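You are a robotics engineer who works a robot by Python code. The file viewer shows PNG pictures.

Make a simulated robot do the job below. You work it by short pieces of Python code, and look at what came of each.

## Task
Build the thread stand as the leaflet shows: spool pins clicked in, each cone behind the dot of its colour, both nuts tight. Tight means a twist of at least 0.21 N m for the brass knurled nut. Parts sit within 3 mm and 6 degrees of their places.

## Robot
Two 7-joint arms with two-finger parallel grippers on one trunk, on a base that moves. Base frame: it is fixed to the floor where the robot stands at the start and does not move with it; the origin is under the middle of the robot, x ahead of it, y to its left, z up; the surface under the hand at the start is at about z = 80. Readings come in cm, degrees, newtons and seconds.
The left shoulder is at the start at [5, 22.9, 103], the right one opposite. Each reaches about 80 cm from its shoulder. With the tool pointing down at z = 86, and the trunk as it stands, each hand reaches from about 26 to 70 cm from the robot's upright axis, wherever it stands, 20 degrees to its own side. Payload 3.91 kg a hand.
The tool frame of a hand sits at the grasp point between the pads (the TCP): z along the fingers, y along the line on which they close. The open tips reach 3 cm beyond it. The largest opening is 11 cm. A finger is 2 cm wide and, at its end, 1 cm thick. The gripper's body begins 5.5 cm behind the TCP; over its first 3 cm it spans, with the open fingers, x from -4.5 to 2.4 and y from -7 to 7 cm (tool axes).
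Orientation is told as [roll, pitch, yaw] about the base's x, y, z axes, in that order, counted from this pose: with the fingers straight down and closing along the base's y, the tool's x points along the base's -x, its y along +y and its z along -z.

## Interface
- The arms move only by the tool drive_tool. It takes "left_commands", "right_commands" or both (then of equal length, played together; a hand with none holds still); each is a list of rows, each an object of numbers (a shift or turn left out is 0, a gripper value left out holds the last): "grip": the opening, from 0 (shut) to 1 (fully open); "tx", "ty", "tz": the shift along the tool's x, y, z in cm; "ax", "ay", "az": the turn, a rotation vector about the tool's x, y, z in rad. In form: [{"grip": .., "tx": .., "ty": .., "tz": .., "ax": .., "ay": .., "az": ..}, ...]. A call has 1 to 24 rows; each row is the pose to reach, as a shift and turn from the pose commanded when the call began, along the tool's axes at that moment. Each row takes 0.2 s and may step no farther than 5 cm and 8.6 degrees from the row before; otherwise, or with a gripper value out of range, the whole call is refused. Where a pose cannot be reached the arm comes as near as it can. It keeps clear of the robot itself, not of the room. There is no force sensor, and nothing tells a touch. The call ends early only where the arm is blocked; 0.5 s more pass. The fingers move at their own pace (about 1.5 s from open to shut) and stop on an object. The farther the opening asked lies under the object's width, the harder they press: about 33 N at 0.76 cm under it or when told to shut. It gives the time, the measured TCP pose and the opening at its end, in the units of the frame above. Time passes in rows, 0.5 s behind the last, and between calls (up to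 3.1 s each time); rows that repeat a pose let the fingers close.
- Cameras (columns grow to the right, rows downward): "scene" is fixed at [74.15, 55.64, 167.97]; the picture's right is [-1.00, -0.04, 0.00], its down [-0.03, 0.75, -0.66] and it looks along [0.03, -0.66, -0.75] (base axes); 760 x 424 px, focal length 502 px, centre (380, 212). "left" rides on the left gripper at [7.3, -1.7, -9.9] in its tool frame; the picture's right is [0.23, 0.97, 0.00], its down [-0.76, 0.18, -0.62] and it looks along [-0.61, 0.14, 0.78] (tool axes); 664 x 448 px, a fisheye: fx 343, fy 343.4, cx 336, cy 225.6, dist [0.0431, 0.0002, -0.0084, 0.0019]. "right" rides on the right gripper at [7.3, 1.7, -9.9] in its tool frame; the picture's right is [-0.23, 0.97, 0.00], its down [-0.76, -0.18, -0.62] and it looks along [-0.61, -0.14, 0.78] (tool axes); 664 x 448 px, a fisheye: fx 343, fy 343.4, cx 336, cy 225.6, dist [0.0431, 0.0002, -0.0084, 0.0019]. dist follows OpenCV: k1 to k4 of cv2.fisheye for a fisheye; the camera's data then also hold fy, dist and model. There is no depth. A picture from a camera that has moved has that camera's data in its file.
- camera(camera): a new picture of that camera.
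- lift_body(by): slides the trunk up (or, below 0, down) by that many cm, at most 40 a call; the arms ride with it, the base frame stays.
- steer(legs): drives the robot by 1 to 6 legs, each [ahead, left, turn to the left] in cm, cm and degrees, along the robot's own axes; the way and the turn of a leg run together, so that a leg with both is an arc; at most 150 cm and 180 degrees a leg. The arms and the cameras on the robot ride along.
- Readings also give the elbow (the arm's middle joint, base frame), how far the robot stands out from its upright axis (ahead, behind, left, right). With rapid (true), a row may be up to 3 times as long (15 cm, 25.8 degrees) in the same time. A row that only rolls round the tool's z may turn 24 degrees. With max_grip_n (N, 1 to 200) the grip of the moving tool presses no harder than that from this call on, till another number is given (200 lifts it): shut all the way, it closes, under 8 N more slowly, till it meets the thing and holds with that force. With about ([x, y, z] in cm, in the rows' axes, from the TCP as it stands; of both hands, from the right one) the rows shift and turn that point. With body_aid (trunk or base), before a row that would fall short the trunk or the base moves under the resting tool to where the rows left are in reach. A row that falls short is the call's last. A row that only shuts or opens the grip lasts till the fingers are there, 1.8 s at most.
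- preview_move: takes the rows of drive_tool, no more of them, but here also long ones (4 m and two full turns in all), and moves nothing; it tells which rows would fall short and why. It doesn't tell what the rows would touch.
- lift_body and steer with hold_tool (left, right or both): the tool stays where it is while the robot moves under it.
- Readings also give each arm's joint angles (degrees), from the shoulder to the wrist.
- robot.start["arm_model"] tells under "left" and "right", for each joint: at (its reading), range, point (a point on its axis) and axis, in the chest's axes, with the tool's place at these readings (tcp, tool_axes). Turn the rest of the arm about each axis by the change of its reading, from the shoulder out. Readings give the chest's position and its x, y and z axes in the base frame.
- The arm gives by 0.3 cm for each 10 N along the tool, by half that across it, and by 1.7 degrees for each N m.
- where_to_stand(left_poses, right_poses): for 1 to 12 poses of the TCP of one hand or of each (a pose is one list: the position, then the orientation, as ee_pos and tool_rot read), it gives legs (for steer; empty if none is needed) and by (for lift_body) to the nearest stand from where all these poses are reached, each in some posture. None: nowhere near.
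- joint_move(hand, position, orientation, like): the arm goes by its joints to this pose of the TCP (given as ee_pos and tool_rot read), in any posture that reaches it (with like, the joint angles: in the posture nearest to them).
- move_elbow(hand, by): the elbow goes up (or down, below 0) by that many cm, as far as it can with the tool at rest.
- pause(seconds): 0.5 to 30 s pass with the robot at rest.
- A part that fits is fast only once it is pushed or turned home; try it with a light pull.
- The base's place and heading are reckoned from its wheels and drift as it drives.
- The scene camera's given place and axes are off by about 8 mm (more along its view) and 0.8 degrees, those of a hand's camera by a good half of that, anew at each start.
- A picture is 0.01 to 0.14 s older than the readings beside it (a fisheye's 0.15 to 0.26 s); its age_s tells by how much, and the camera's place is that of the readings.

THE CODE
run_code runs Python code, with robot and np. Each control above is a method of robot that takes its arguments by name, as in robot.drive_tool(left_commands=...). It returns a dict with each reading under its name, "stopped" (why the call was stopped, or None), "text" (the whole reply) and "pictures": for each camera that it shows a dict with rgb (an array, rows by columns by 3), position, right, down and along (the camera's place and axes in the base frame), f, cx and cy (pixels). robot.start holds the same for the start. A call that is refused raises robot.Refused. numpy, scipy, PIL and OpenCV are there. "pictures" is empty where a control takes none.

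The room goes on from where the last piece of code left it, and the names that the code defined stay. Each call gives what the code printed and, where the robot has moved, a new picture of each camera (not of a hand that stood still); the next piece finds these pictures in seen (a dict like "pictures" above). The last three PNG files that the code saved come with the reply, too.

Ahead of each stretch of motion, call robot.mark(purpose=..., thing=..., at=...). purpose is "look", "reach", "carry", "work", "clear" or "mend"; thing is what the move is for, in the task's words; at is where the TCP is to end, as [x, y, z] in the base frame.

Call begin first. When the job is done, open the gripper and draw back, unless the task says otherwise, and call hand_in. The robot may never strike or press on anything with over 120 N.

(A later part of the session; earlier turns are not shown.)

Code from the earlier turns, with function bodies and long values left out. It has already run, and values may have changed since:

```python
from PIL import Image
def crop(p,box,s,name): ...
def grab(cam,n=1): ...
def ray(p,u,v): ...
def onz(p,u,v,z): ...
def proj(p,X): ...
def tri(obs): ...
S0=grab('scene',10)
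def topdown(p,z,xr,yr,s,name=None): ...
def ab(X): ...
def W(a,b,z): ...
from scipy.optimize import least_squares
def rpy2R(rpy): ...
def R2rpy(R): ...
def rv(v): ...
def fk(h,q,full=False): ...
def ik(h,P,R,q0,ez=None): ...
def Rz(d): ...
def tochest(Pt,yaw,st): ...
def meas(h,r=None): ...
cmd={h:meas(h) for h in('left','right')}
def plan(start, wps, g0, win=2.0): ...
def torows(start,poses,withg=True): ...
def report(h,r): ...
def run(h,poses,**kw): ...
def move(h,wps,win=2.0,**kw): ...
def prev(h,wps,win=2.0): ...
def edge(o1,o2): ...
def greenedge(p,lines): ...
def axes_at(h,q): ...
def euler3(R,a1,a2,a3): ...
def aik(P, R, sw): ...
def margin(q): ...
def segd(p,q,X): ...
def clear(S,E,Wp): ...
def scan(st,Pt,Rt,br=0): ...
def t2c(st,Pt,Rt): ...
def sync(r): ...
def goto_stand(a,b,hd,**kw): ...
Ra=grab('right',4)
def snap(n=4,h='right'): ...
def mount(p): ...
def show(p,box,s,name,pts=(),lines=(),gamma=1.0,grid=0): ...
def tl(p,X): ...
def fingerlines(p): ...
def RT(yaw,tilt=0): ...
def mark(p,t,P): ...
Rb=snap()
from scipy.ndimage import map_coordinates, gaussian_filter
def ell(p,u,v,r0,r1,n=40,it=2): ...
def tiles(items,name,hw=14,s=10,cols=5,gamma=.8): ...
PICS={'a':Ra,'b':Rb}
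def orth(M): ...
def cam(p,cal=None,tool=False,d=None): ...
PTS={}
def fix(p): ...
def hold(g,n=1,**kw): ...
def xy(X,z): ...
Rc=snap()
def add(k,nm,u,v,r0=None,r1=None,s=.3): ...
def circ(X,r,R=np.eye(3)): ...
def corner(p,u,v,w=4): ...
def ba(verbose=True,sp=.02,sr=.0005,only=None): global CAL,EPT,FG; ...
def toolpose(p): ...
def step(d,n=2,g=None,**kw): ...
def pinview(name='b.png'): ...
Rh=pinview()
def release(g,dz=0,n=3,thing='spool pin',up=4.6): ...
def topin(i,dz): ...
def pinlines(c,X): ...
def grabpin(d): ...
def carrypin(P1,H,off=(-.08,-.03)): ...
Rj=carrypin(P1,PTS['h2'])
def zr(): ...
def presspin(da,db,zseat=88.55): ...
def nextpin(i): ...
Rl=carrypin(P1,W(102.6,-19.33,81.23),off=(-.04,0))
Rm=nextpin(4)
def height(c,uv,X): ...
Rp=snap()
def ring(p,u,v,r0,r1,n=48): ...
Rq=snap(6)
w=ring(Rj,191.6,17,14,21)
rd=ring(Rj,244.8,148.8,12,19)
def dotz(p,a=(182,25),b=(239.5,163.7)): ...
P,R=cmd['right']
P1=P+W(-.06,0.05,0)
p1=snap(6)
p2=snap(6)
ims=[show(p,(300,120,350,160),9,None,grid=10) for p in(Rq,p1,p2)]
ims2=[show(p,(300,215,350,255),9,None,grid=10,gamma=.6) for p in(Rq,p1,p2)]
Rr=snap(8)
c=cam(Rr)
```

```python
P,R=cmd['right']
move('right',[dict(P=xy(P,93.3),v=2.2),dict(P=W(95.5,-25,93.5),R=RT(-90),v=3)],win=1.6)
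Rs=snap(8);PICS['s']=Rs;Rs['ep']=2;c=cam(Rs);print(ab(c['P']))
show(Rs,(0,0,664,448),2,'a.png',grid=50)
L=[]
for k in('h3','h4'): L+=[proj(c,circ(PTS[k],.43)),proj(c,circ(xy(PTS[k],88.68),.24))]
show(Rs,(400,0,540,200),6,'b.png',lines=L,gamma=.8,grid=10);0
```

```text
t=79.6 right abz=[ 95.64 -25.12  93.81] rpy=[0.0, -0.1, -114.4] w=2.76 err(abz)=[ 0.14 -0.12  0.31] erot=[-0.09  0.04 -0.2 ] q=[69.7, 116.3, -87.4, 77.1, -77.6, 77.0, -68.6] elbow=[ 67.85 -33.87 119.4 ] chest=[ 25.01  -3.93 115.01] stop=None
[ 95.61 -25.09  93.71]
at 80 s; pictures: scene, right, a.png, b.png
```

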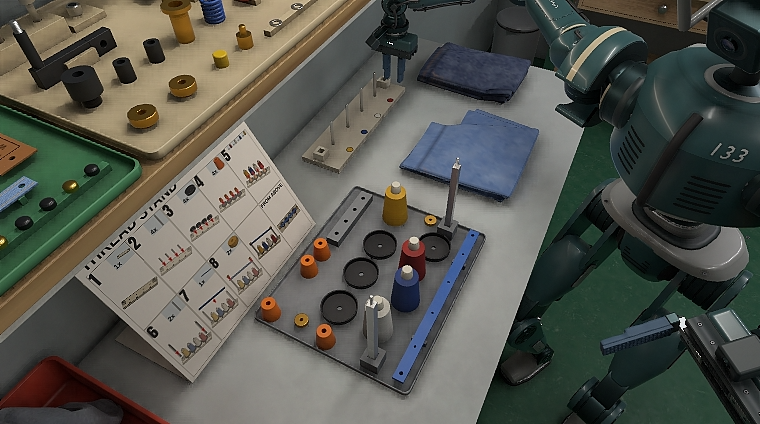

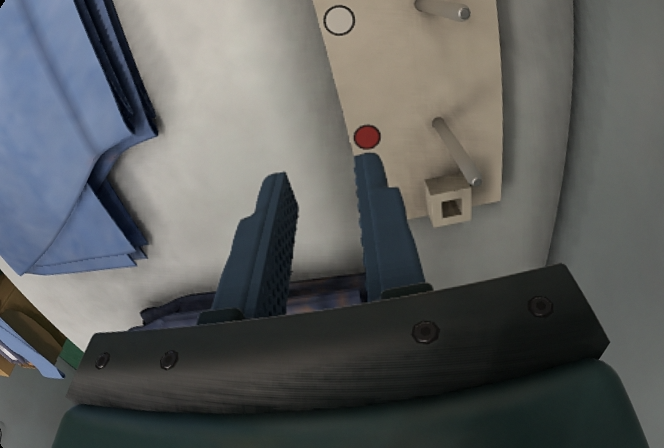

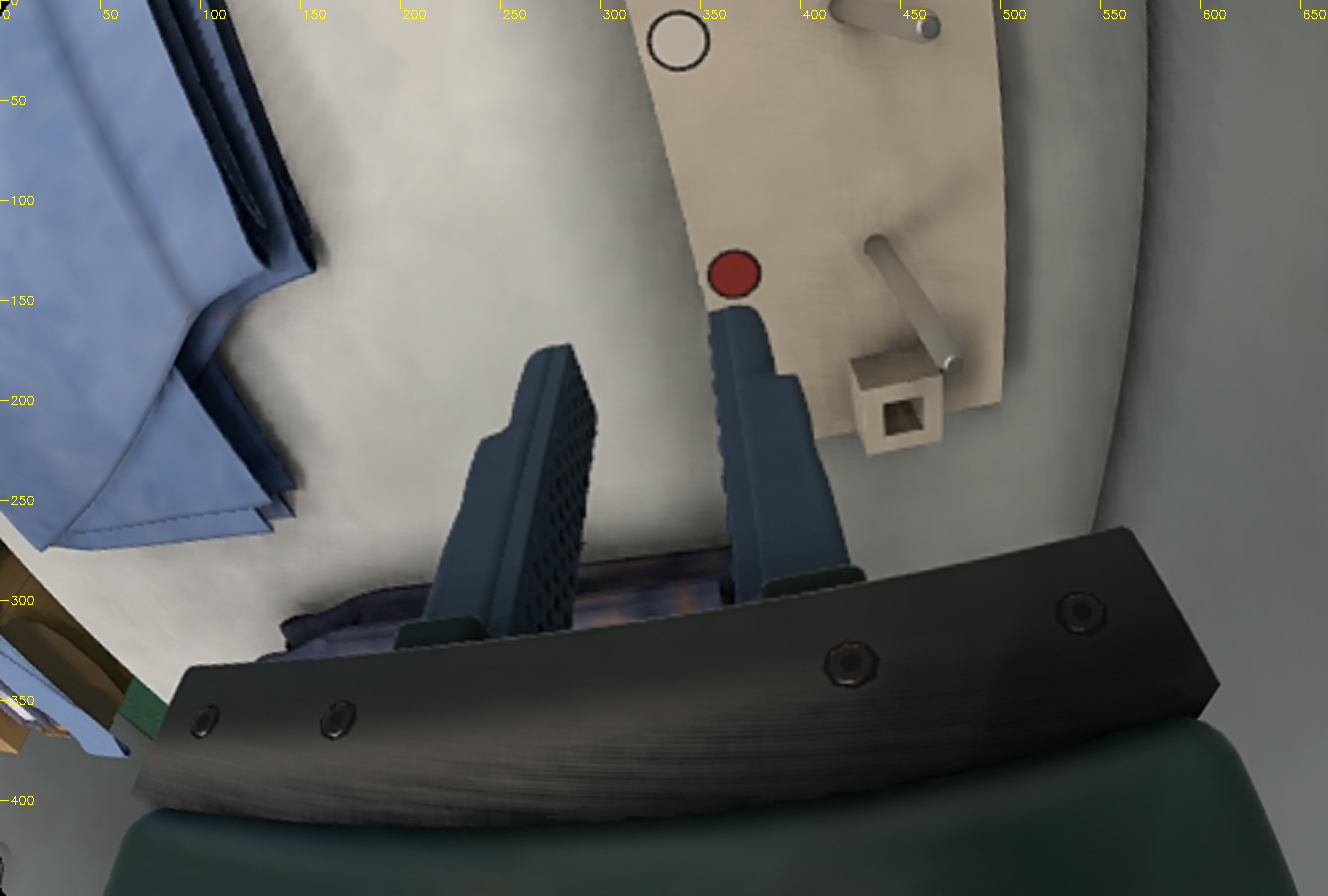

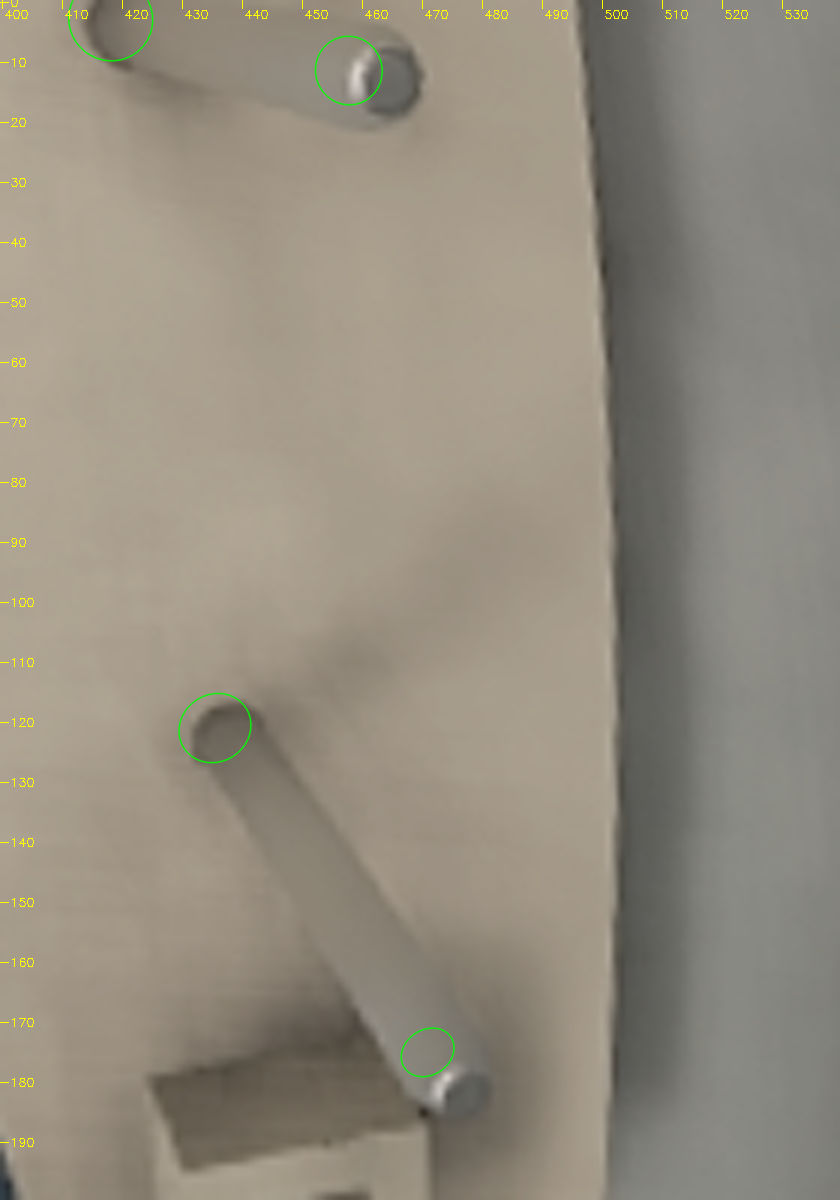

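```python
its=[];Rr['ep']=Rs['ep']=3
add('r','wdot',*ring(Rr,183.3,26.8,14,21));add('r','rdot',*ring(Rr,240.7,165.1,12,19));add('r','h4',326.9,143.1,s=.5);add('r','t4',324.3,240.4,s=.4);add('r','pc3',*corner(Rr,429.5,236),s=.5);add('p','pc3',*corner(Rp,424.5,221),s=.5)
add('s','wdot',*ring(Rs,339,20,11,19));add('s','rdot',*ring(Rs,367,136.5,9,16));add('s','h4',437.6,122.3,s=.5);add('s','h3',421.5,3.5,s=.8);add('s','t4',476.4,181.7,s=.4);add('s','t3',464,13.2,s=.4);add('s','pc3',*corner(Rs,501,200.3),s=.5)
for nm,u,v in[('s2a',441,200.5),('s2b',461,197.3),('s2c',461.3,214),('s2d',442.5,218)]: add('s',nm,*corner(Rs,u,v,3),s=.4)
add('r','s2a',*corner(Rr,336.5,243.5),s=.4)
tiles(its,'a.png',hw=12,s=8,cols=6)
LEVEL=[['h1','h2','h3','h4','pc1','pc2','pc3','ydot','bdot','wdot','rdot'],['s1a','s1b','s1c','s1d','s2a'],['pin1','pin2','pin3','pin4'],['barh','barh2'],['d1','d2','d3','d4']]
EP=3;D=ba(sp=.05,sr=.001,only=['h1','h2','h3','h4','t2','t3','t4','s2a','s1a','pc3','wdot','rdot'])
```

```text
cal [0.01 0.56 0.35] [-0.13  0.07  0.5 ] sd [0.04 0.03 0.08] [0.12 0.1  0.07] finger [0.96 0.06 2.99] cost 60.5 ep {0: array([0.07, 0.12, 0.13]), 1: array([-0.  ,  0.17,  0.1 ]), 2: array([-0.08, -0.01, -0.04])}
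  h1 [102.59  -3.53  81.21] [0.07 0.07 0.09]
  h2 [102.63 -11.54  81.22] [0.06 0.06 0.09]
  h3 [102.67 -19.57  81.22] [0.05 0.05 0.09]
  h4 [102.7  -27.59  81.22] [0.05 0.06 0.09]
  pc3 [107.53 -35.38  81.22] [0.05 0.08 0.09]
  rdot [ 97.68 -27.63  81.21] [0.05 0.05 0.09]
  s1a [101.82   3.02  83.45] [0.09 0.07 0.11]
  s2a [101.99 -32.66  83.45] [0.06 0.08 0.11]
  t2 [102.61 -11.54  88.66] [0.06 0.08 0.1 ]
  t3 [102.78 -19.58  88.62] [0.05 0.05 0.1 ]
  t4 [102.76 -27.71  88.93] [0.05 0.06 0.1 ]
  wdot [ 97.65 -19.59  81.21] [0.05 0.05 0.09]
[('b', 'pc2', [0.18, 0.9]), ('b', 'd2', [-0.92, -0.25]), ('s', 'h3', [-0.8, 0.29]), ('a', 'f1-1', [-0.23, -0.71]), ('c', 'f-11', [-0.39, -0.73]), ('c', 'f-1-1', [0.02, 0.77])]
at 80 s; pictures: a.png
```

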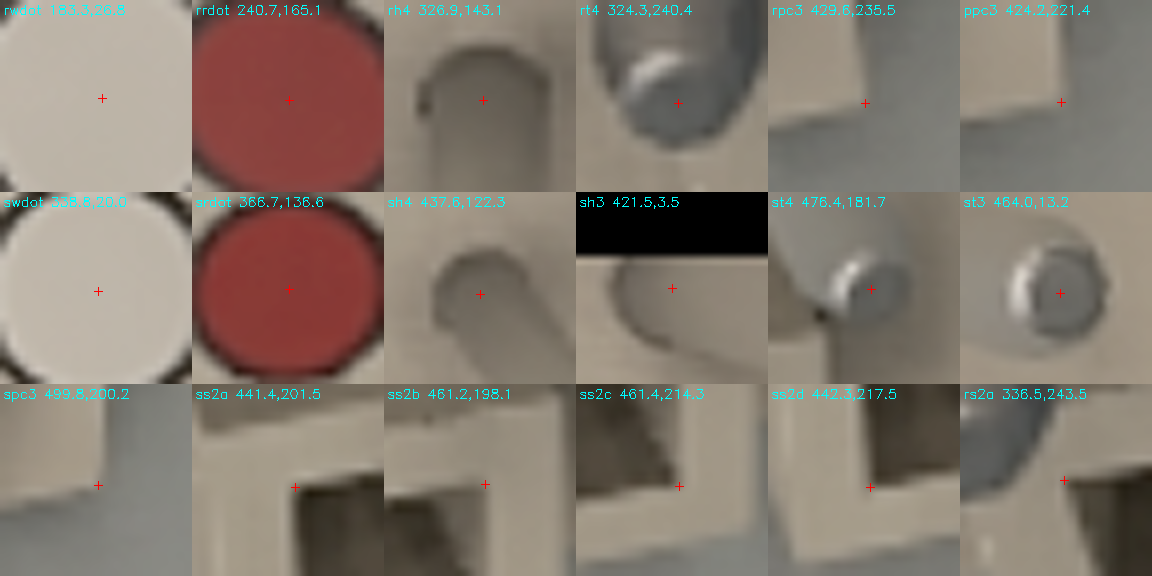

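```python
cmd['right']=(toolpose(Rs)[0]+D['s'][:3],toolpose(Rs)[1])
X=(PTS['t4']+PTS['h4'])/2+W(0,.05,0);mark('mend','spool pin',xy(X,88.7))
move('right',[dict(P=xy(X,93.3),R=RT(-90),g=.2,v=3),dict(P=xy(X,88.7),v=1.6)],win=1.6)
Rt=snap(6);c=cam(Rt);print(ab(c['P']),dotz(Rt,(184,27),(241,163)))
show(Rt,(290,120,360,260),7,'b.png',pts=[(323.3,232.6)],lines=[(proj(c,tl(c,[[0,0,t] for t in np.linspace(0,7.5,8)])),(255,0,0))],gamma=.7,grid=10);0
```

```text
t=81.3 right abz=[102.76 -27.56  88.81] rpy=[-0.1, 0.0, -114.3] w=2.16 err(abz)=[0.03 0.04 0.11] erot=[ 0.04  0.09 -0.1 ] q=[67.6, 98.3, -96.6, 43.3, -66.3, 73.3, -86.9] elbow=[ 73.46 -27.28 115.86] chest=[ 25.02  -3.93 115.01] stop=None
[102.71 -27.6   88.72] (np.float64(7.308014972460025), array([185.84,  22.72]), array([238.57, 161.69]))
at 81 s; pictures: scene, right, b.png
```

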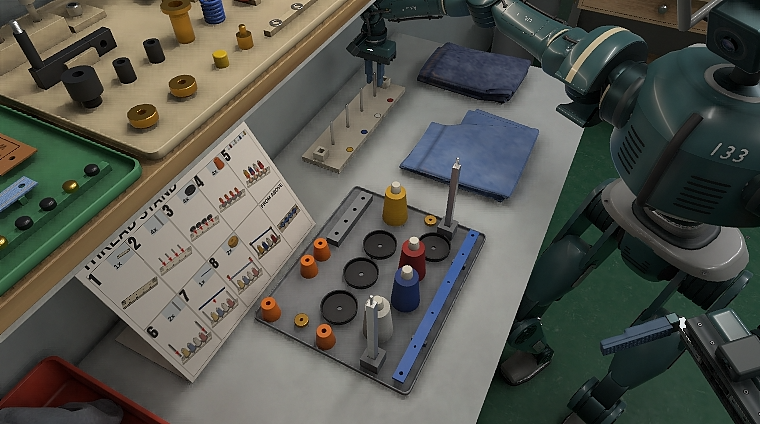

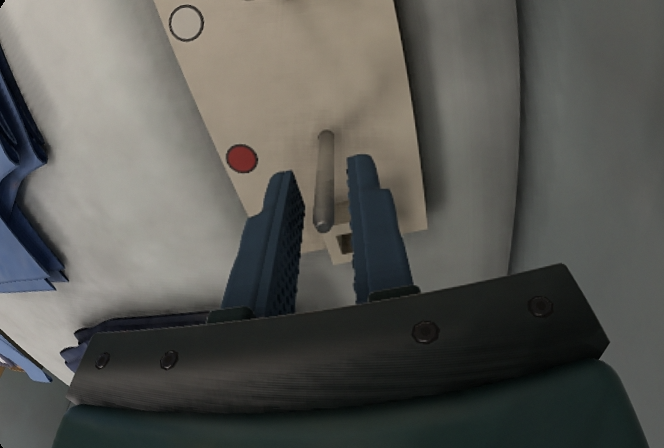

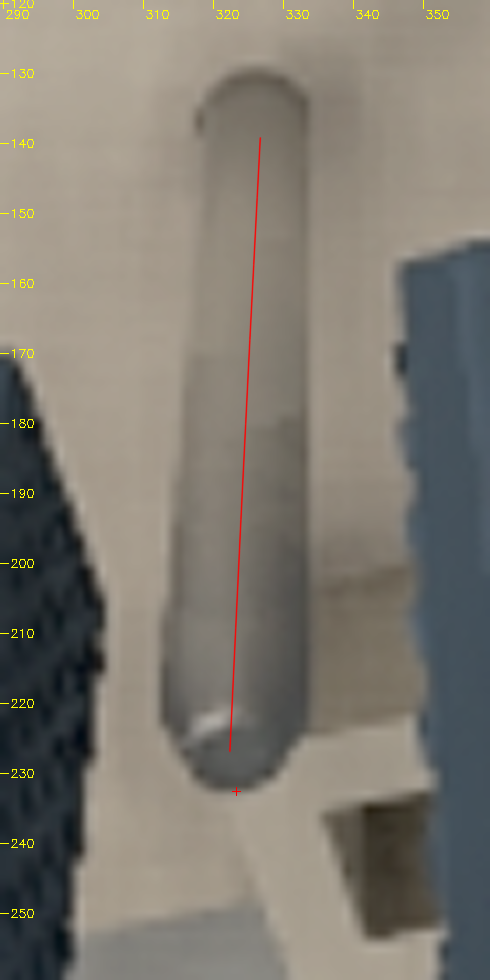

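```python
P1=grabpin((-.01,.2,0));pa=snap(4)
run('right',[(P1+[0,0,d],gripR,0) for gripR in [cmd['right'][1]] for d in(.3,.7,1.1,1.35)])
Ru=snap(6);c=cam(Ru);print(ab(c['P']),dotz(Ru,(197,22),(248,150)))
Image.fromarray(np.hstack([show(p,(295,105,365,250),7,None,lines=[(proj(c,circ(tl(c,[0,-.04,8.0]),.4)),(255,0,0))],grid=10) for p in(pa,Ru)])).save('b.png')
```

```text
t=82.4 right abz=[102.69 -27.49  88.64] rpy=[0.0, -0.1, -114.4] w=0.68 err(abz)=[-0.03 -0.09 -0.06] erot=[-0.09  0.04 -0.2 ] q=[67.6, 98.4, -96.2, 43.8, -66.8, 73.2, -86.3] elbow=[ 73.85 -27.25 115.98] chest=[ 25.02  -3.93 115.01] stop=None
t=83.7 right abz=[102.85 -27.39  90.14] rpy=[0.0, 0.0, -114.4] w=0.68 err(abz)=[0.12 0.01 0.09] erot=[ 0.   0.  -0.2] q=[67.7, 99.4, -92.9, 44.7, -69.4, 75.5, -85.6] elbow=[ 73.37 -27.59 115.63] chest=[ 25.02  -3.92 115.01] stop=None
[102.75 -27.37  90.07] (np.float64(8.754878891963394), array([195.95,  24.96]), array([247.86, 153.55]))
at 84 s; pictures: scene, right, b.png
```

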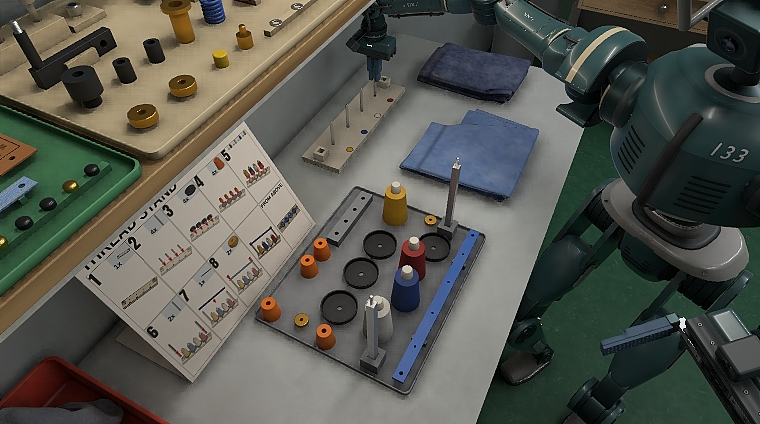

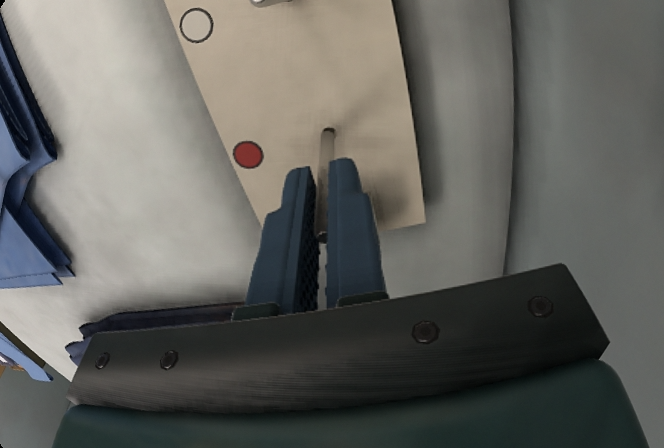

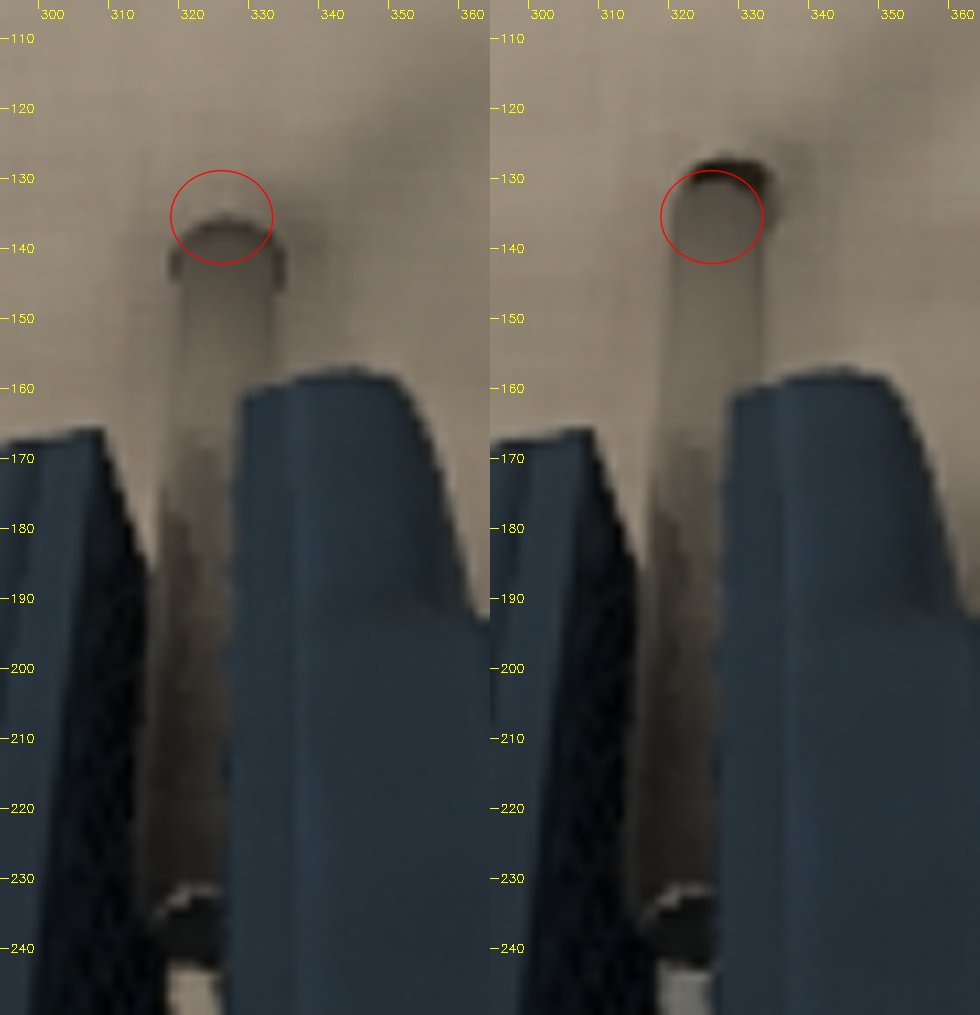

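```python
P,R=cmd['right'];P1=P+W(.03,-.05,-.2);mark('work','spool pin',xy(P1,88.4))
run('right',[(xy(P1,z),R,0) for z in np.linspace(P1[2],88.2,6)]);p0=snap(4)
run('right',[(xy(P1,z),R,0) for z in np.linspace(88.2,87.05,6)[1:]]);p1=snap(6);print(dotz(p1,(182,28),(240,167)))
Image.fromarray(np.hstack([show(p,(300,115,350,255),7,None,grid=10,gamma=.8) for p in(Ru,p0,p1)])).save('b.png')
```

```text
t=85.2 right abz=[102.75 -27.4   88.88] rpy=[0.2, 0.0, -114.5] w=0.68 err(abz)=[-0.    0.05  0.68] erot=[-0.08 -0.18 -0.3 ] q=[67.0, 98.1, -96.2, 43.2, -65.8, 72.9, -86.9] elbow=[ 73.81 -27.02 115.64] chest=[ 24.97  -3.85 114.97] stop=None
t=86.7 right abz=[102.67 -27.49  88.17] rpy=[0.5, 0.1, -114.8] w=0.7 err(abz)=[-0.08 -0.04  1.12] erot=[-0.12 -0.5  -0.6 ] q=[66.4, 97.5, -98.0, 42.3, -63.6, 71.5, -87.6] elbow=[ 73.98 -26.68 115.45] chest=[ 24.72  -3.87 114.95] stop=None
(np.float64(6.879964409622108), array([179.79,  28.5 ]), array([239.01, 167.97]))
at 87 s; pictures: scene, right, b.png
```

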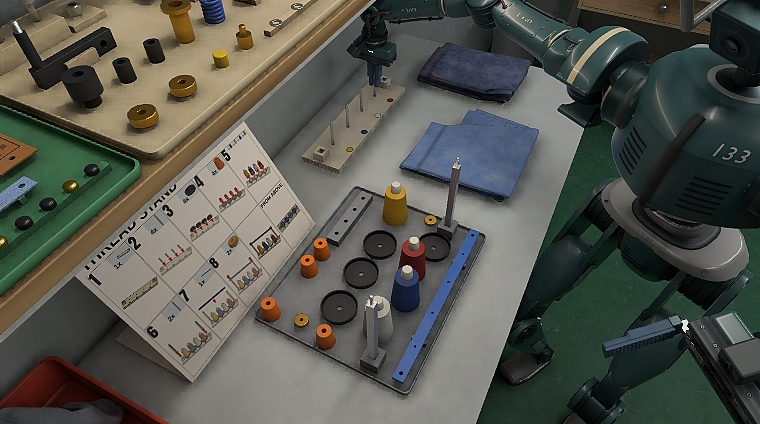

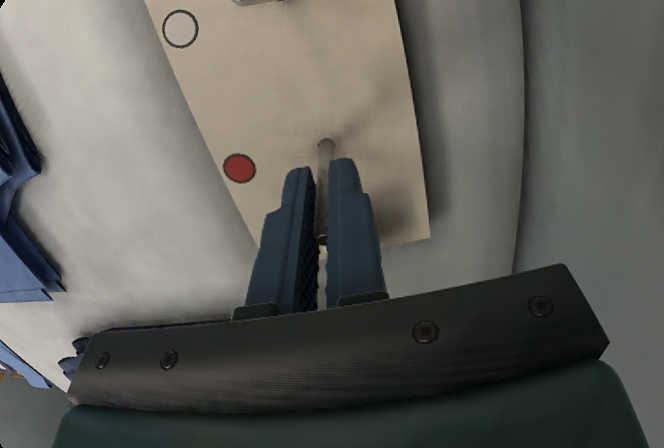

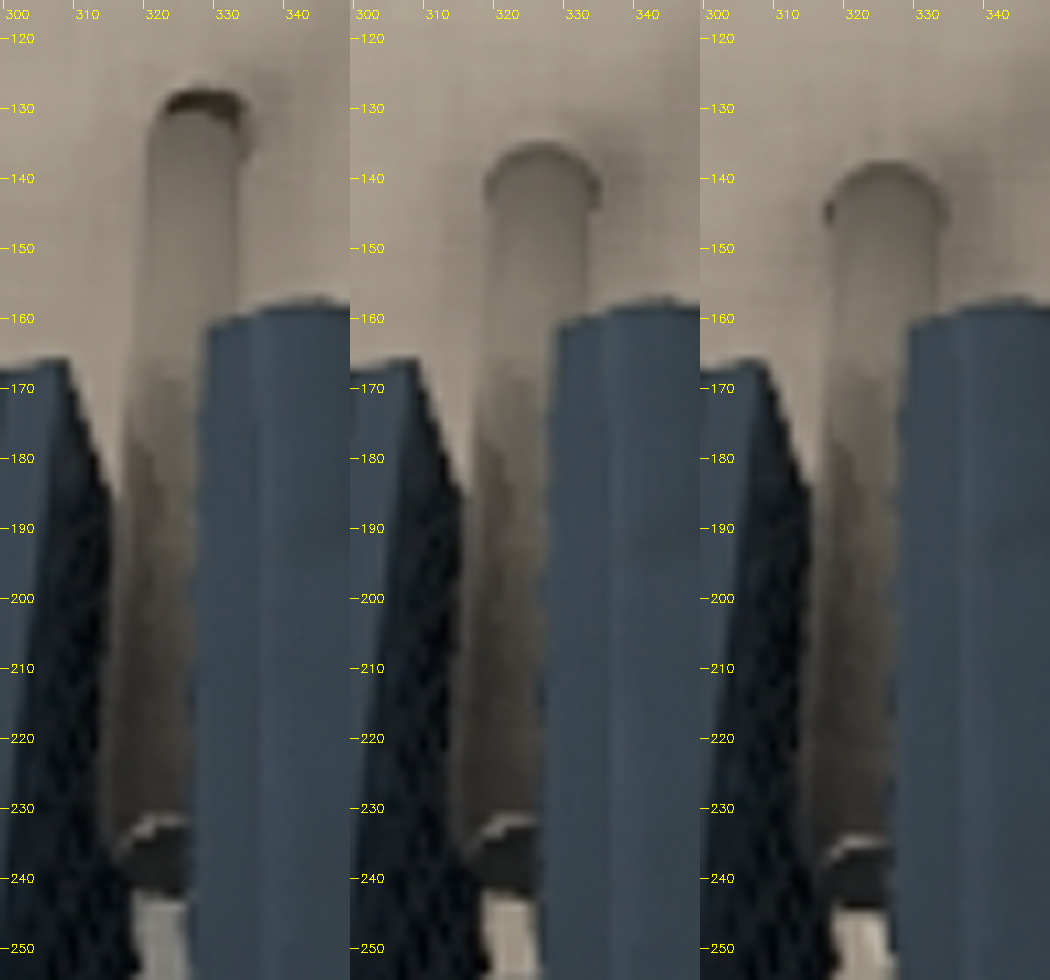

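```python
run('right',[(xy(P1,z),R,0) for z in np.linspace(87.05,88.36,5)[1:]]);p2=snap(6);print(dotz(p2,(181,28),(239.5,167)))
Image.fromarray(np.hstack([show(p,(300,115,350,255),7,None,grid=10,gamma=.8) for p in(p1,p2)])).save('b.png')
```

```text
t=87.7 right abz=[102.72 -27.49  88.33] rpy=[-0.1, -0.4, -114.2] w=0.65 err(abz)=[-0.03 -0.04 -0.03] erot=[-0.32  0.26 -0.  ] q=[66.2, 98.0, -96.3, 43.6, -65.7, 72.4, -86.7] elbow=[ 73.94 -26.99 115.43] chest=[ 25.08  -3.96 114.86] stop=None
(np.float64(6.831481162474542), array([179.74,  27.05]), array([238.42, 167.07]))
at 88 s; pictures: scene, b.png
```

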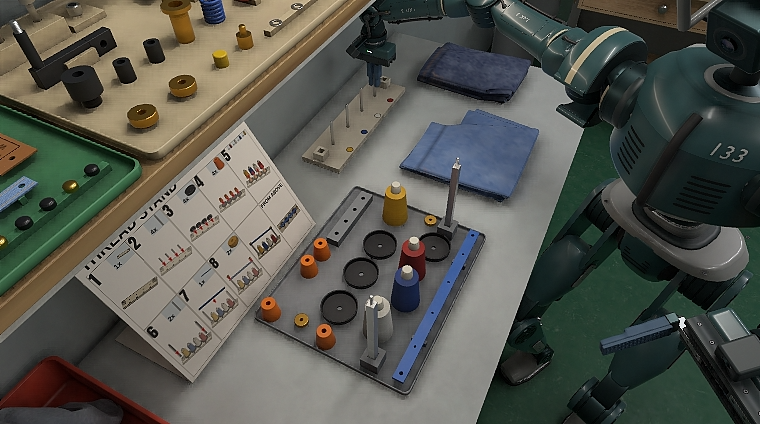

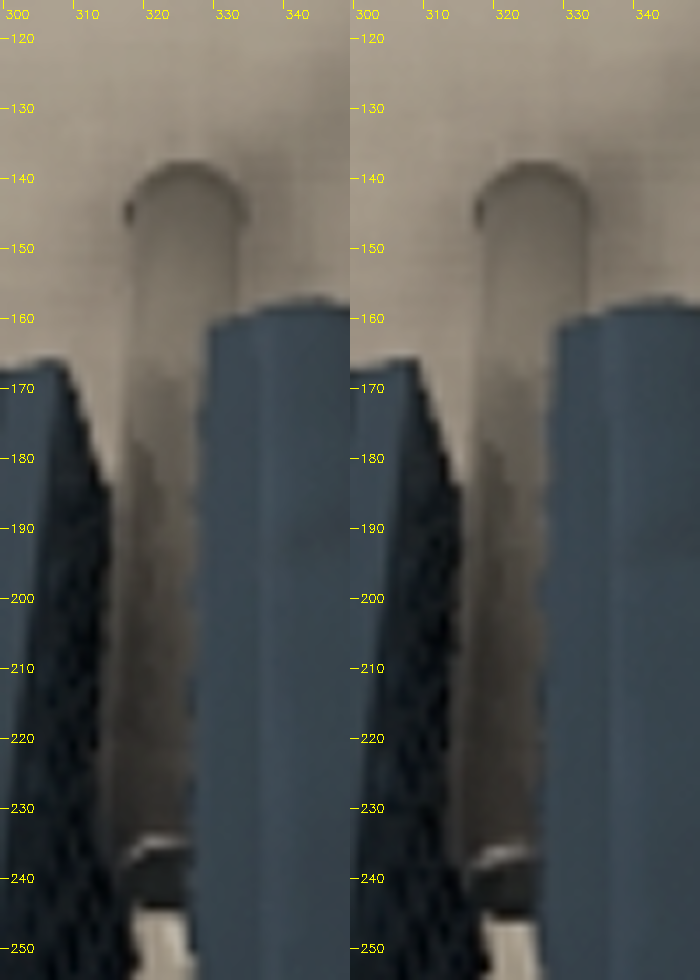

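```python
run('right',release(.2,-.25,n=3))
Rv=snap(8);print(dotz(Rv,(181,28),(239.5,167)))
c=cam(Rv);print(ab(c['P']))
Image.fromarray(np.hstack([show(p,(295,120,355,260),7,None,grid=10,gamma=.7) for p in(Rr,Rv)])).save('b.png')
```

```text
t=88.4 right abz=[102.62 -27.38  88.14] rpy=[-0.1, 0.0, -114.3] w=2.19 err(abz)=[-0.13  0.07  0.03] erot=[ 0.04  0.09 -0.1 ] q=[66.2, 97.6, -97.0, 42.8, -64.5, 72.4, -87.5] elbow=[ 73.79 -27.02 115.71] chest=[ 25.03  -3.93 114.89] stop=None
(np.float64(6.758702342658484), array([182.14,  29.6 ]), array([240.3, 169.8]))
[102.67 -27.42  88.15]
at 88 s; pictures: scene, right, b.png
```

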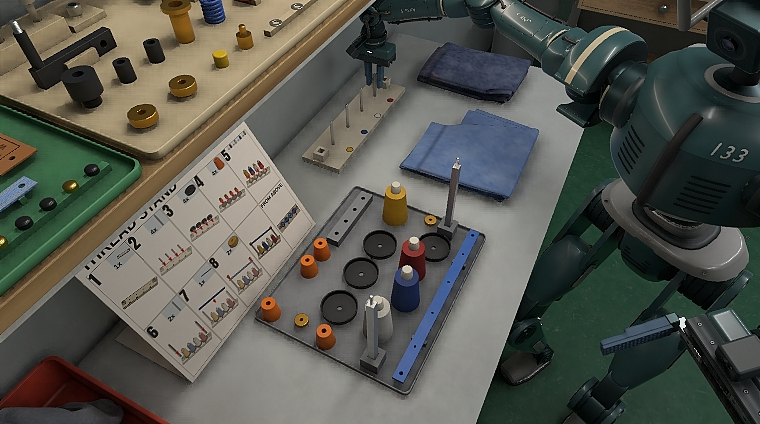

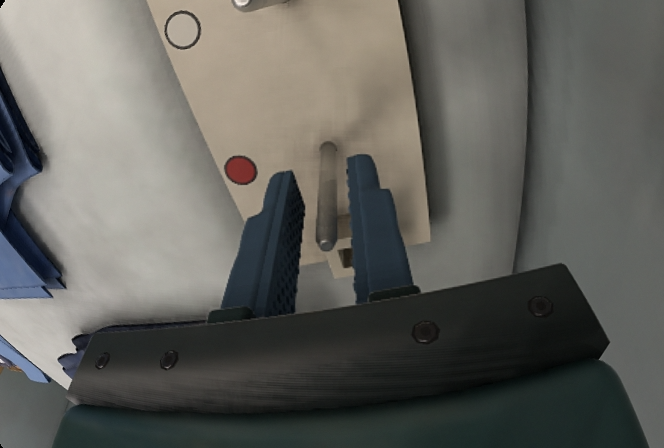

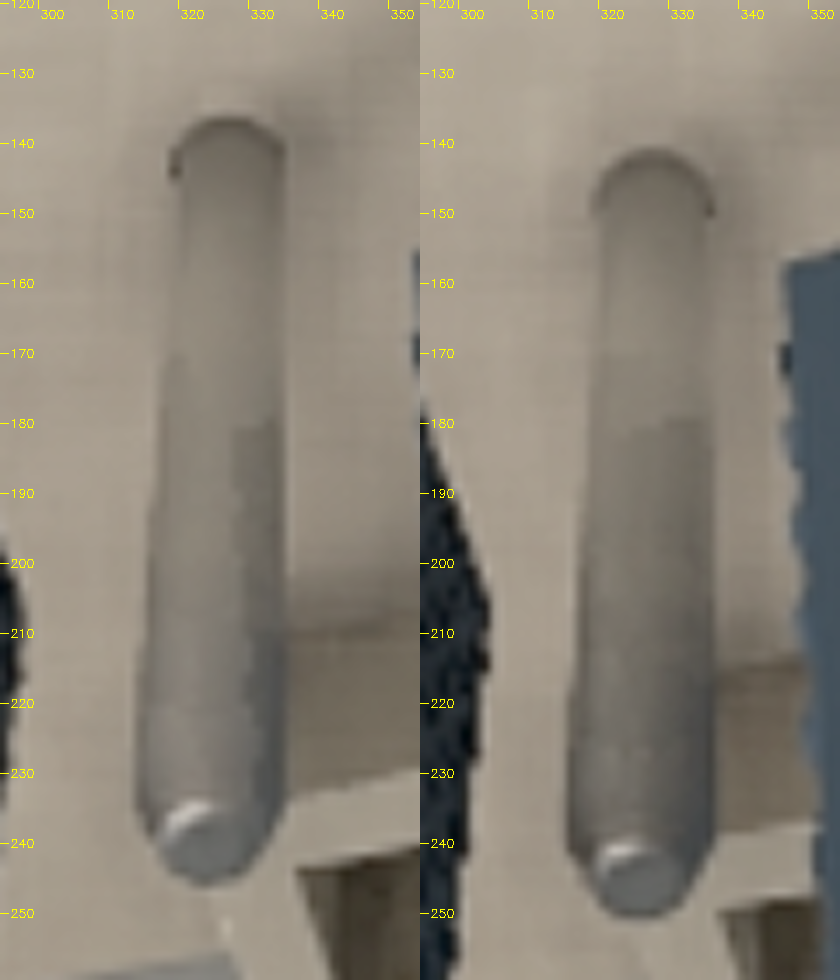

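```python
C0=W(100,-10,0)
def camk(k):
    # camera of a stored picture, in the present map's frame
    c=cam(PICS[k],d=D.get(k));ep=PICS[k]['ep']
    if ep in EPT:
        E=EPT[ep];Ri_=Rz(E[2]).T;f=lambda X:Ri_@(X-C0-[E[0],E[1],0])+C0
        c['position']=f(c['position']);c['P']=f(c['P'])
        for n in('right','down','along'):c[n]=Ri_@c[n]
        c['R']=Ri_@c['R']
    return c
def cone_lines(c,X,prof): return [proj(c,circ(xy(X,z),r)) for r,z in prof]
DISH=[(3.7,80.3),(3.7,81.5),(3.5,81.5),(3.5,80.6)]
ims=[]
for k,box in(('m',(0,0,380,330)),('b',(0,0,380,330))):
    c=camk(k);L=[]
    for n in('d2','d3','d4'): L+=cone_lines(c,PTS[n],DISH)
    CONE=[(2.7,80.3),(2.1,89.3),(1.0,89.3),(.9,91.3)]
    for X in(W(77,11,0),W(67.3,23.7,0),W(65.6,30.8,0)): L+=[(l,(255,255,0)) for l in cone_lines(c,X,CONE)]
    L+=[(l,(0,255,255)) for l in cone_lines(c,W(86.5,28.2,0),[(1.75,80.3),(1.3,84.5),(.45,84.5)])]
    show(PICS[k],box,4,'a.png' if k=='m' else 'b.png',lines=L,grid=20,gamma=.7)
```

```text
at 88 s; pictures: a.png, b.png
```

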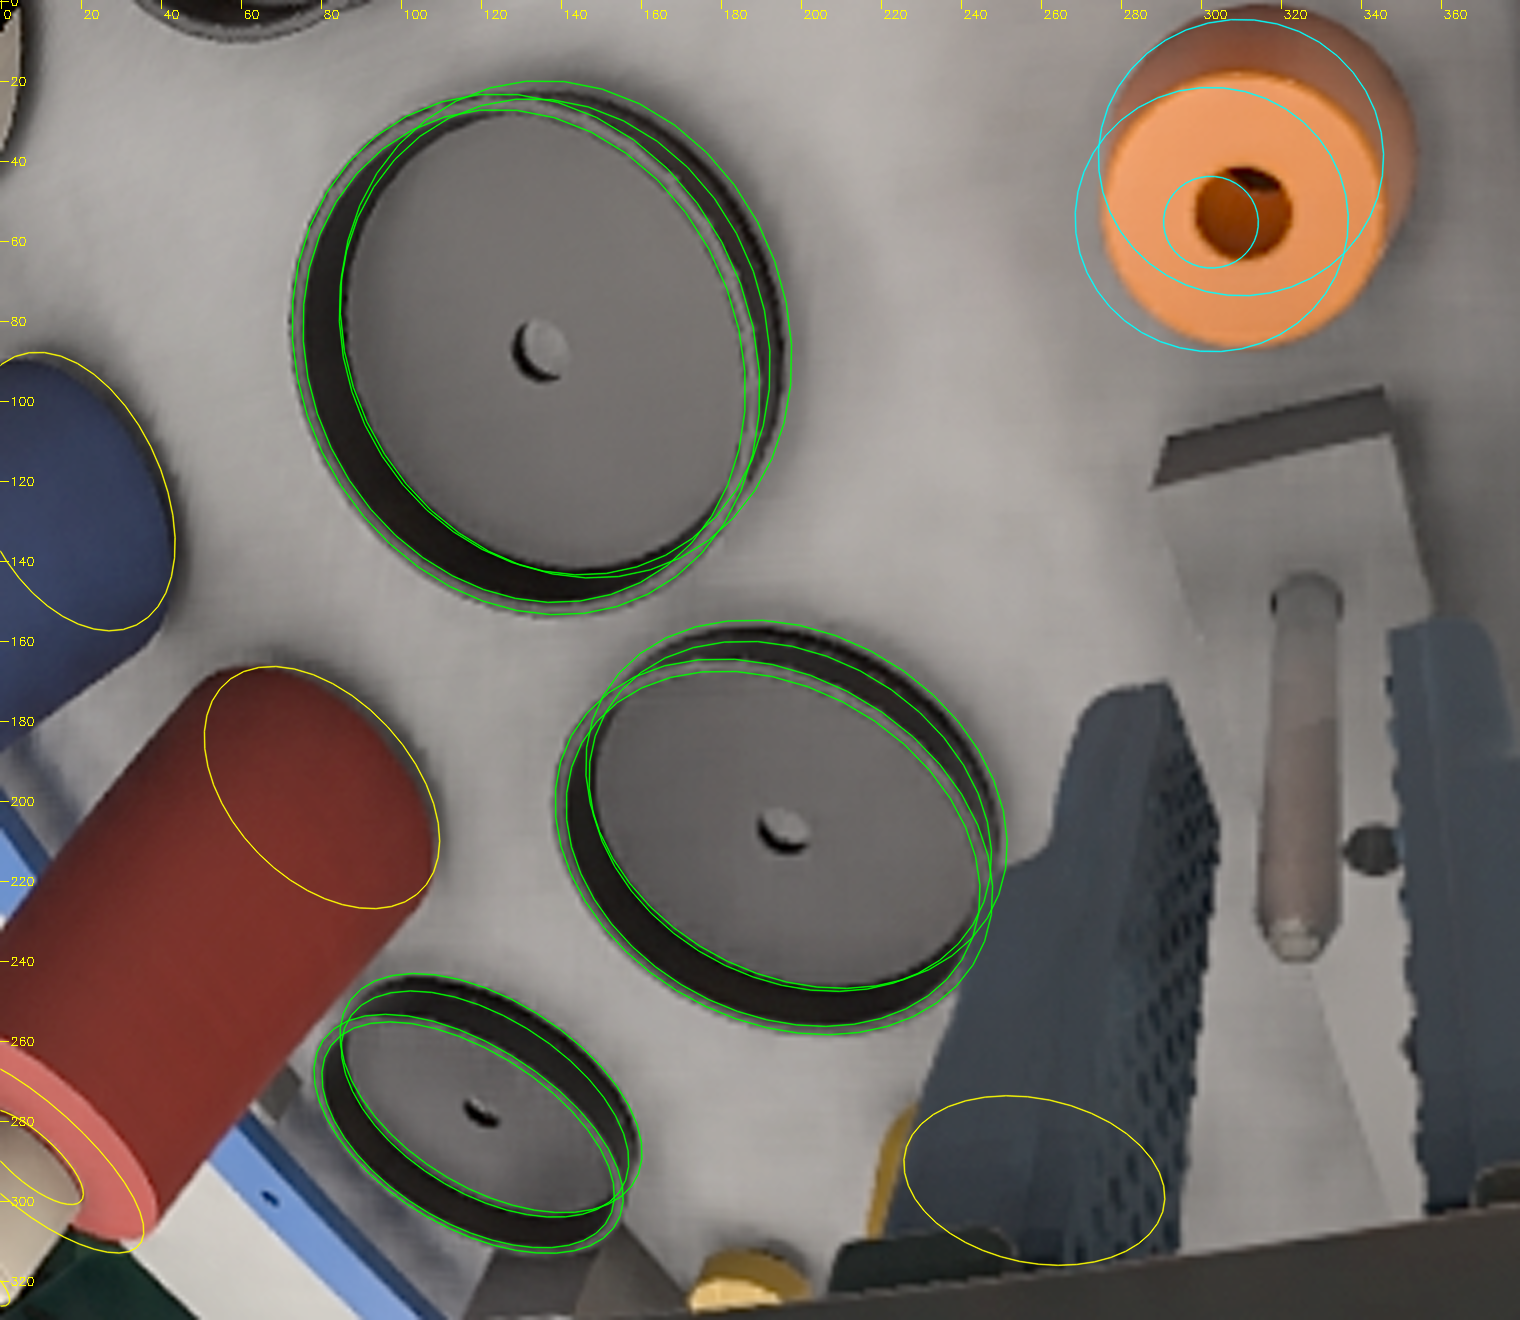

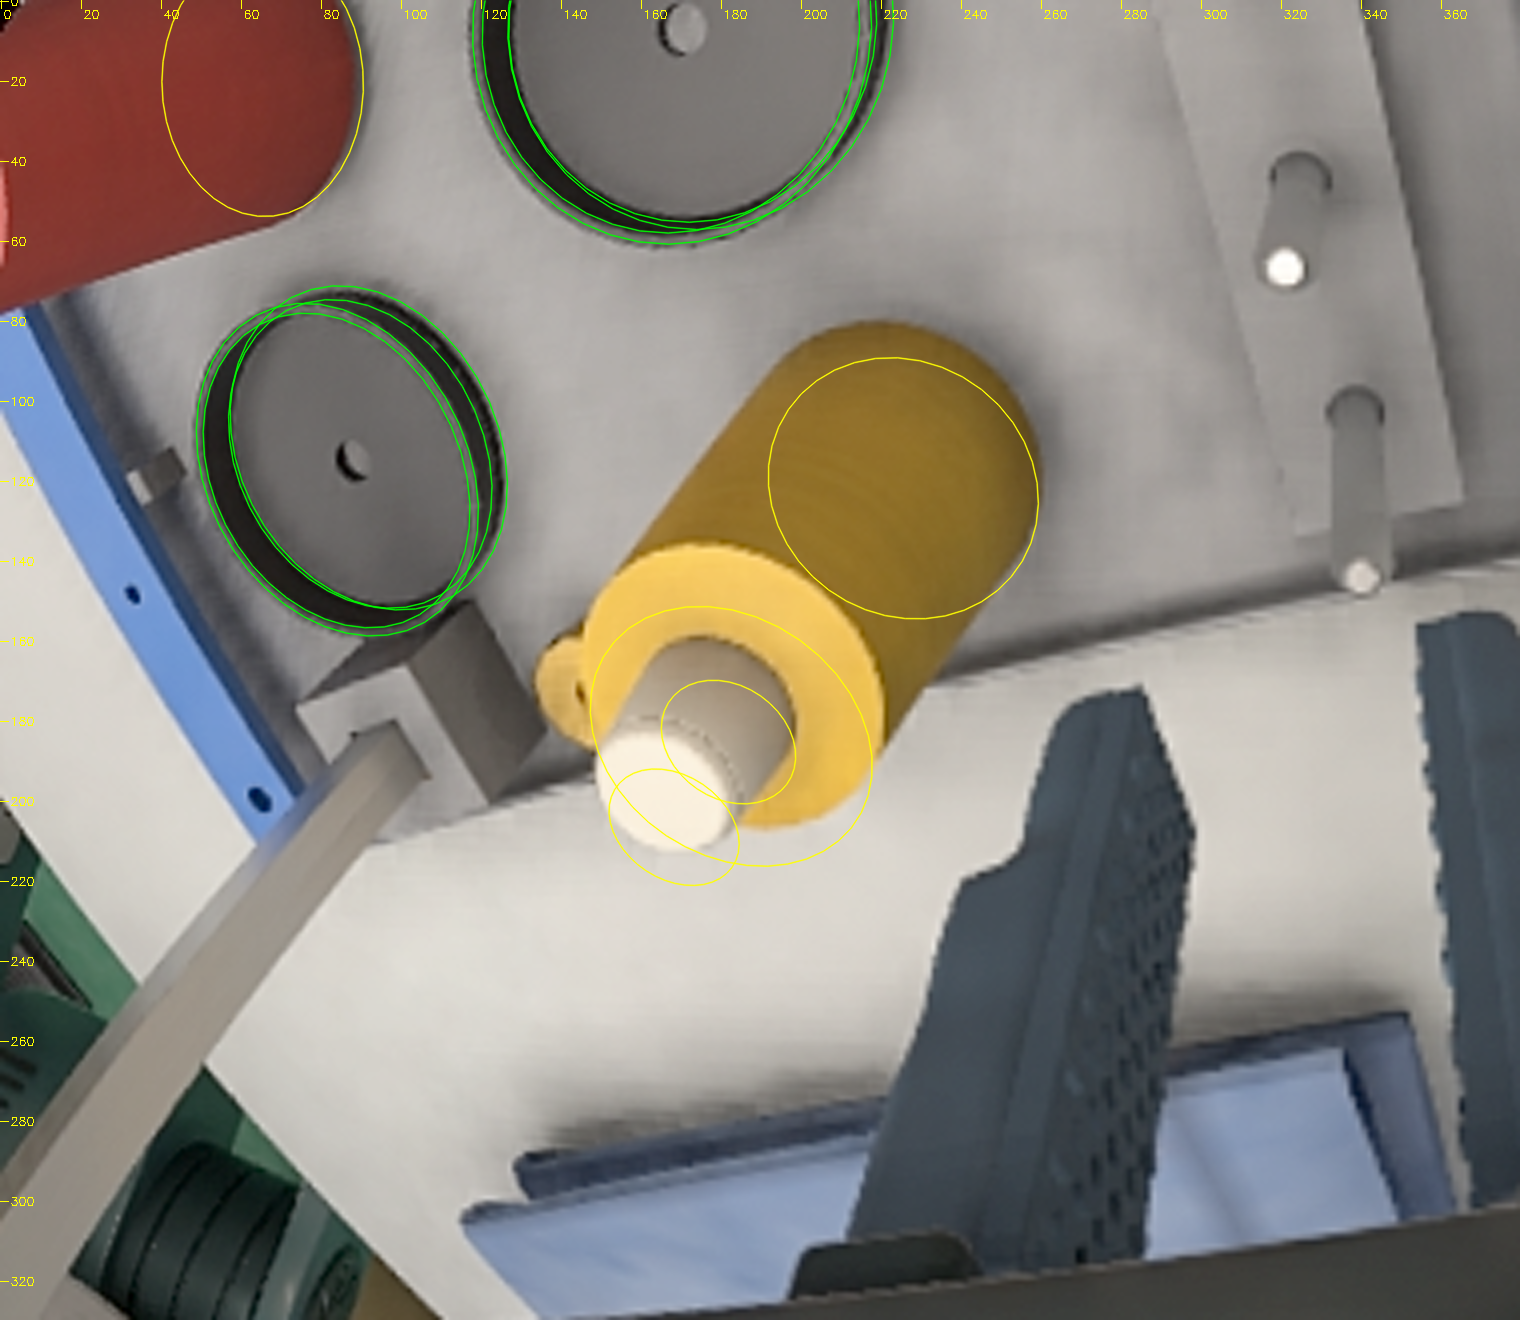

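```python
def sb(x,y): return np.array([245+(x+.5)/4-.5,145+(y+.5)/4-.5])
def sc(x,y): return np.array([290+(x+.5)/8-.5,60+(y+.5)/8-.5])
tipY=tri([(camk('a'),*ell(Ra,172,43,9,17)[0]),(camk('b'),*ell(Rb,165,196.5,11,20)[0]),(camk('c'),*ell(Rc,98,302,12,26)[0])]);print('yellow tip',ab(tipY[0]),tipY[1])
s1=np.mean([PTS['s1'+x] for x in'abcd'],0);s2=PTS['s2a']+W(.75,-.75,0)
SP=[(PTS['d2'],sb(540,403)),(PTS['d3'],sb(465,516)),(PTS['d4'],sb(754,411)),(PTS['barh'],sb(871,436)),(PTS['barh2'],sb(909,360)),(PTS['nut2'],sb(742,299)),
    (PTS['pin1'],sb(470,132)),(PTS['pin2'],sb(435,178)),(PTS['pin3'],sb(398,225)),(PTS['pin4'],sb(361,271)),(tipY[0],sb(603,158)),
    (PTS['h1'],sc(346,671)),(PTS['h2'],sc(465,534)),(PTS['h3'],sc(575,405)),(PTS['h4'],sc(680,286)),(PTS['ydot'],sc(477,716)),(PTS['bdot'],sc(594,576)),(PTS['wdot'],sc(701,443)),(PTS['rdot'],sc(801,321)),(s1,sc(251,724)),(s2,sc(752,152))]
def scam(x,p=S0):
    q=dict(p);Rr_=rv(x[3:]);q['position']=np.array(p['position'])+x[:3]
    for n in('right','down','along'): q[n]=Rr_@np.array(p[n])
    return q
s=least_squares(lambda x:np.concatenate([((proj(scam(x),np.array([a for a,b in SP]))-np.array([b for a,b in SP]))/.3).ravel(),x[:3]/1.2,x[3:]/.015]),np.zeros(6),loss='soft_l1');SX=s.x;SC=scam(SX)
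print(SX[:3],np.degrees(SX[3:]),np.abs(s.fun[:-6]*.3).max(),np.std(s.fun[:-6]*.3))
zt=tipY[0][2]
M={}
for n,uv,z in[('d1',sb(378,652),80.6),('hD',sb(301,392),84.5),('hC',sb(249,459),84.5),('hA',sb(93,632),84.5),('hB',sb(316,742),84.5),('nut1',sb(226,697),PTS['nut2'][2]),
  ('yellow',sb(603,158),zt),('red',sb(677,381),zt),('blue',sb(648,495),zt),('white',sb(533,617),zt),('barh1',sb(624,912),PTS['barh'][2]),('post2b',sb(812,319),82.8),('post1b',sb(511,846),82.8),('post2',sb(851,54),102.6),('post1',sb(505,606),102.6)]:
    M[n]=onz(SC,*uv,z);print(n,ab(M[n]))
c=camk('m');X,e=tri([(c,*ell(Rm,310.5,53,8,15)[0]),(SC,*sb(301,392))]);print('hD',ab(X),e)
for nm,ob in dict(blk_a=[('b',74,176),('c',28,228.5),('i',58,268)],blk_b=[('b',122,200.5),('i',110,295),('k',138.5,325)],blk_c=[('b',103,163),('i',90,263),('k',117,295)],post2=[('a',103,88),('b',96,181)]).items():
    X,e=tri([(camk(k),u,v) for k,u,v in ob]);print(nm,ab(X),e)
show(S0,(245,145,500,405),5,'a.png',lines=sum([cone_lines(SC,M[n],[(2.8,80.3),(2.2,89.3),(.9,zt)]) for n in('yellow','red','blue','white')]+[cone_lines(SC,M[n],[(1.85,80.3),(1.3,84.5)]) for n in('hA','hB','hC','hD')]+[cone_lines(SC,M['d1'],DISH[1:2])]+[[proj(SC,[xy(M[n],z) for z in(82.8,102.6)])] for n in('post1','post2')],[]));0
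```

```text
yellow tip [77.12 11.56 91.25] [0.02, 0.04, 0.03]
[ 0.89 -0.21  0.5 ] [0.11 0.16 0.46] 0.702045101751537 0.23646020257670006
d1 [76.51 38.31 80.6 ]
hD [86.66 28.43 84.5 ]
hC [86.75 33.39 84.5 ]
hA [87.9 45.5 84.5]
hB [75.31 45.64 84.5 ]
nut1 [81.48 44.32 81.59]
yellow [77.25 11.56 91.25]
red [67.35 23.72 91.25]
blue [65.75 30.52 91.25]
white [67.53 38.84 91.25]
barh1 [59.48 45.64 82.27]
post2b [64.83  9.98 82.8 ]
post1b [65.31 45.37 82.8 ]
post2 [ 65.01   9.98 102.6 ]
post1 [ 65.49  45.14 102.6 ]
hD [86.81 28.18 84.16] [0.04, 0.04]
blk_a [63.09 11.95 83.11] [0.04, 0.07, 0.09]
blk_b [66.49  8.32 83.07] [0.01, 0.02, 0.03]
blk_c [66.74 11.78 82.8 ] [0.19, 0.27, 0.11]
post2 [64.49 10.6  82.55] [0.02, 0.02]
at 88 s; pictures: a.png
```

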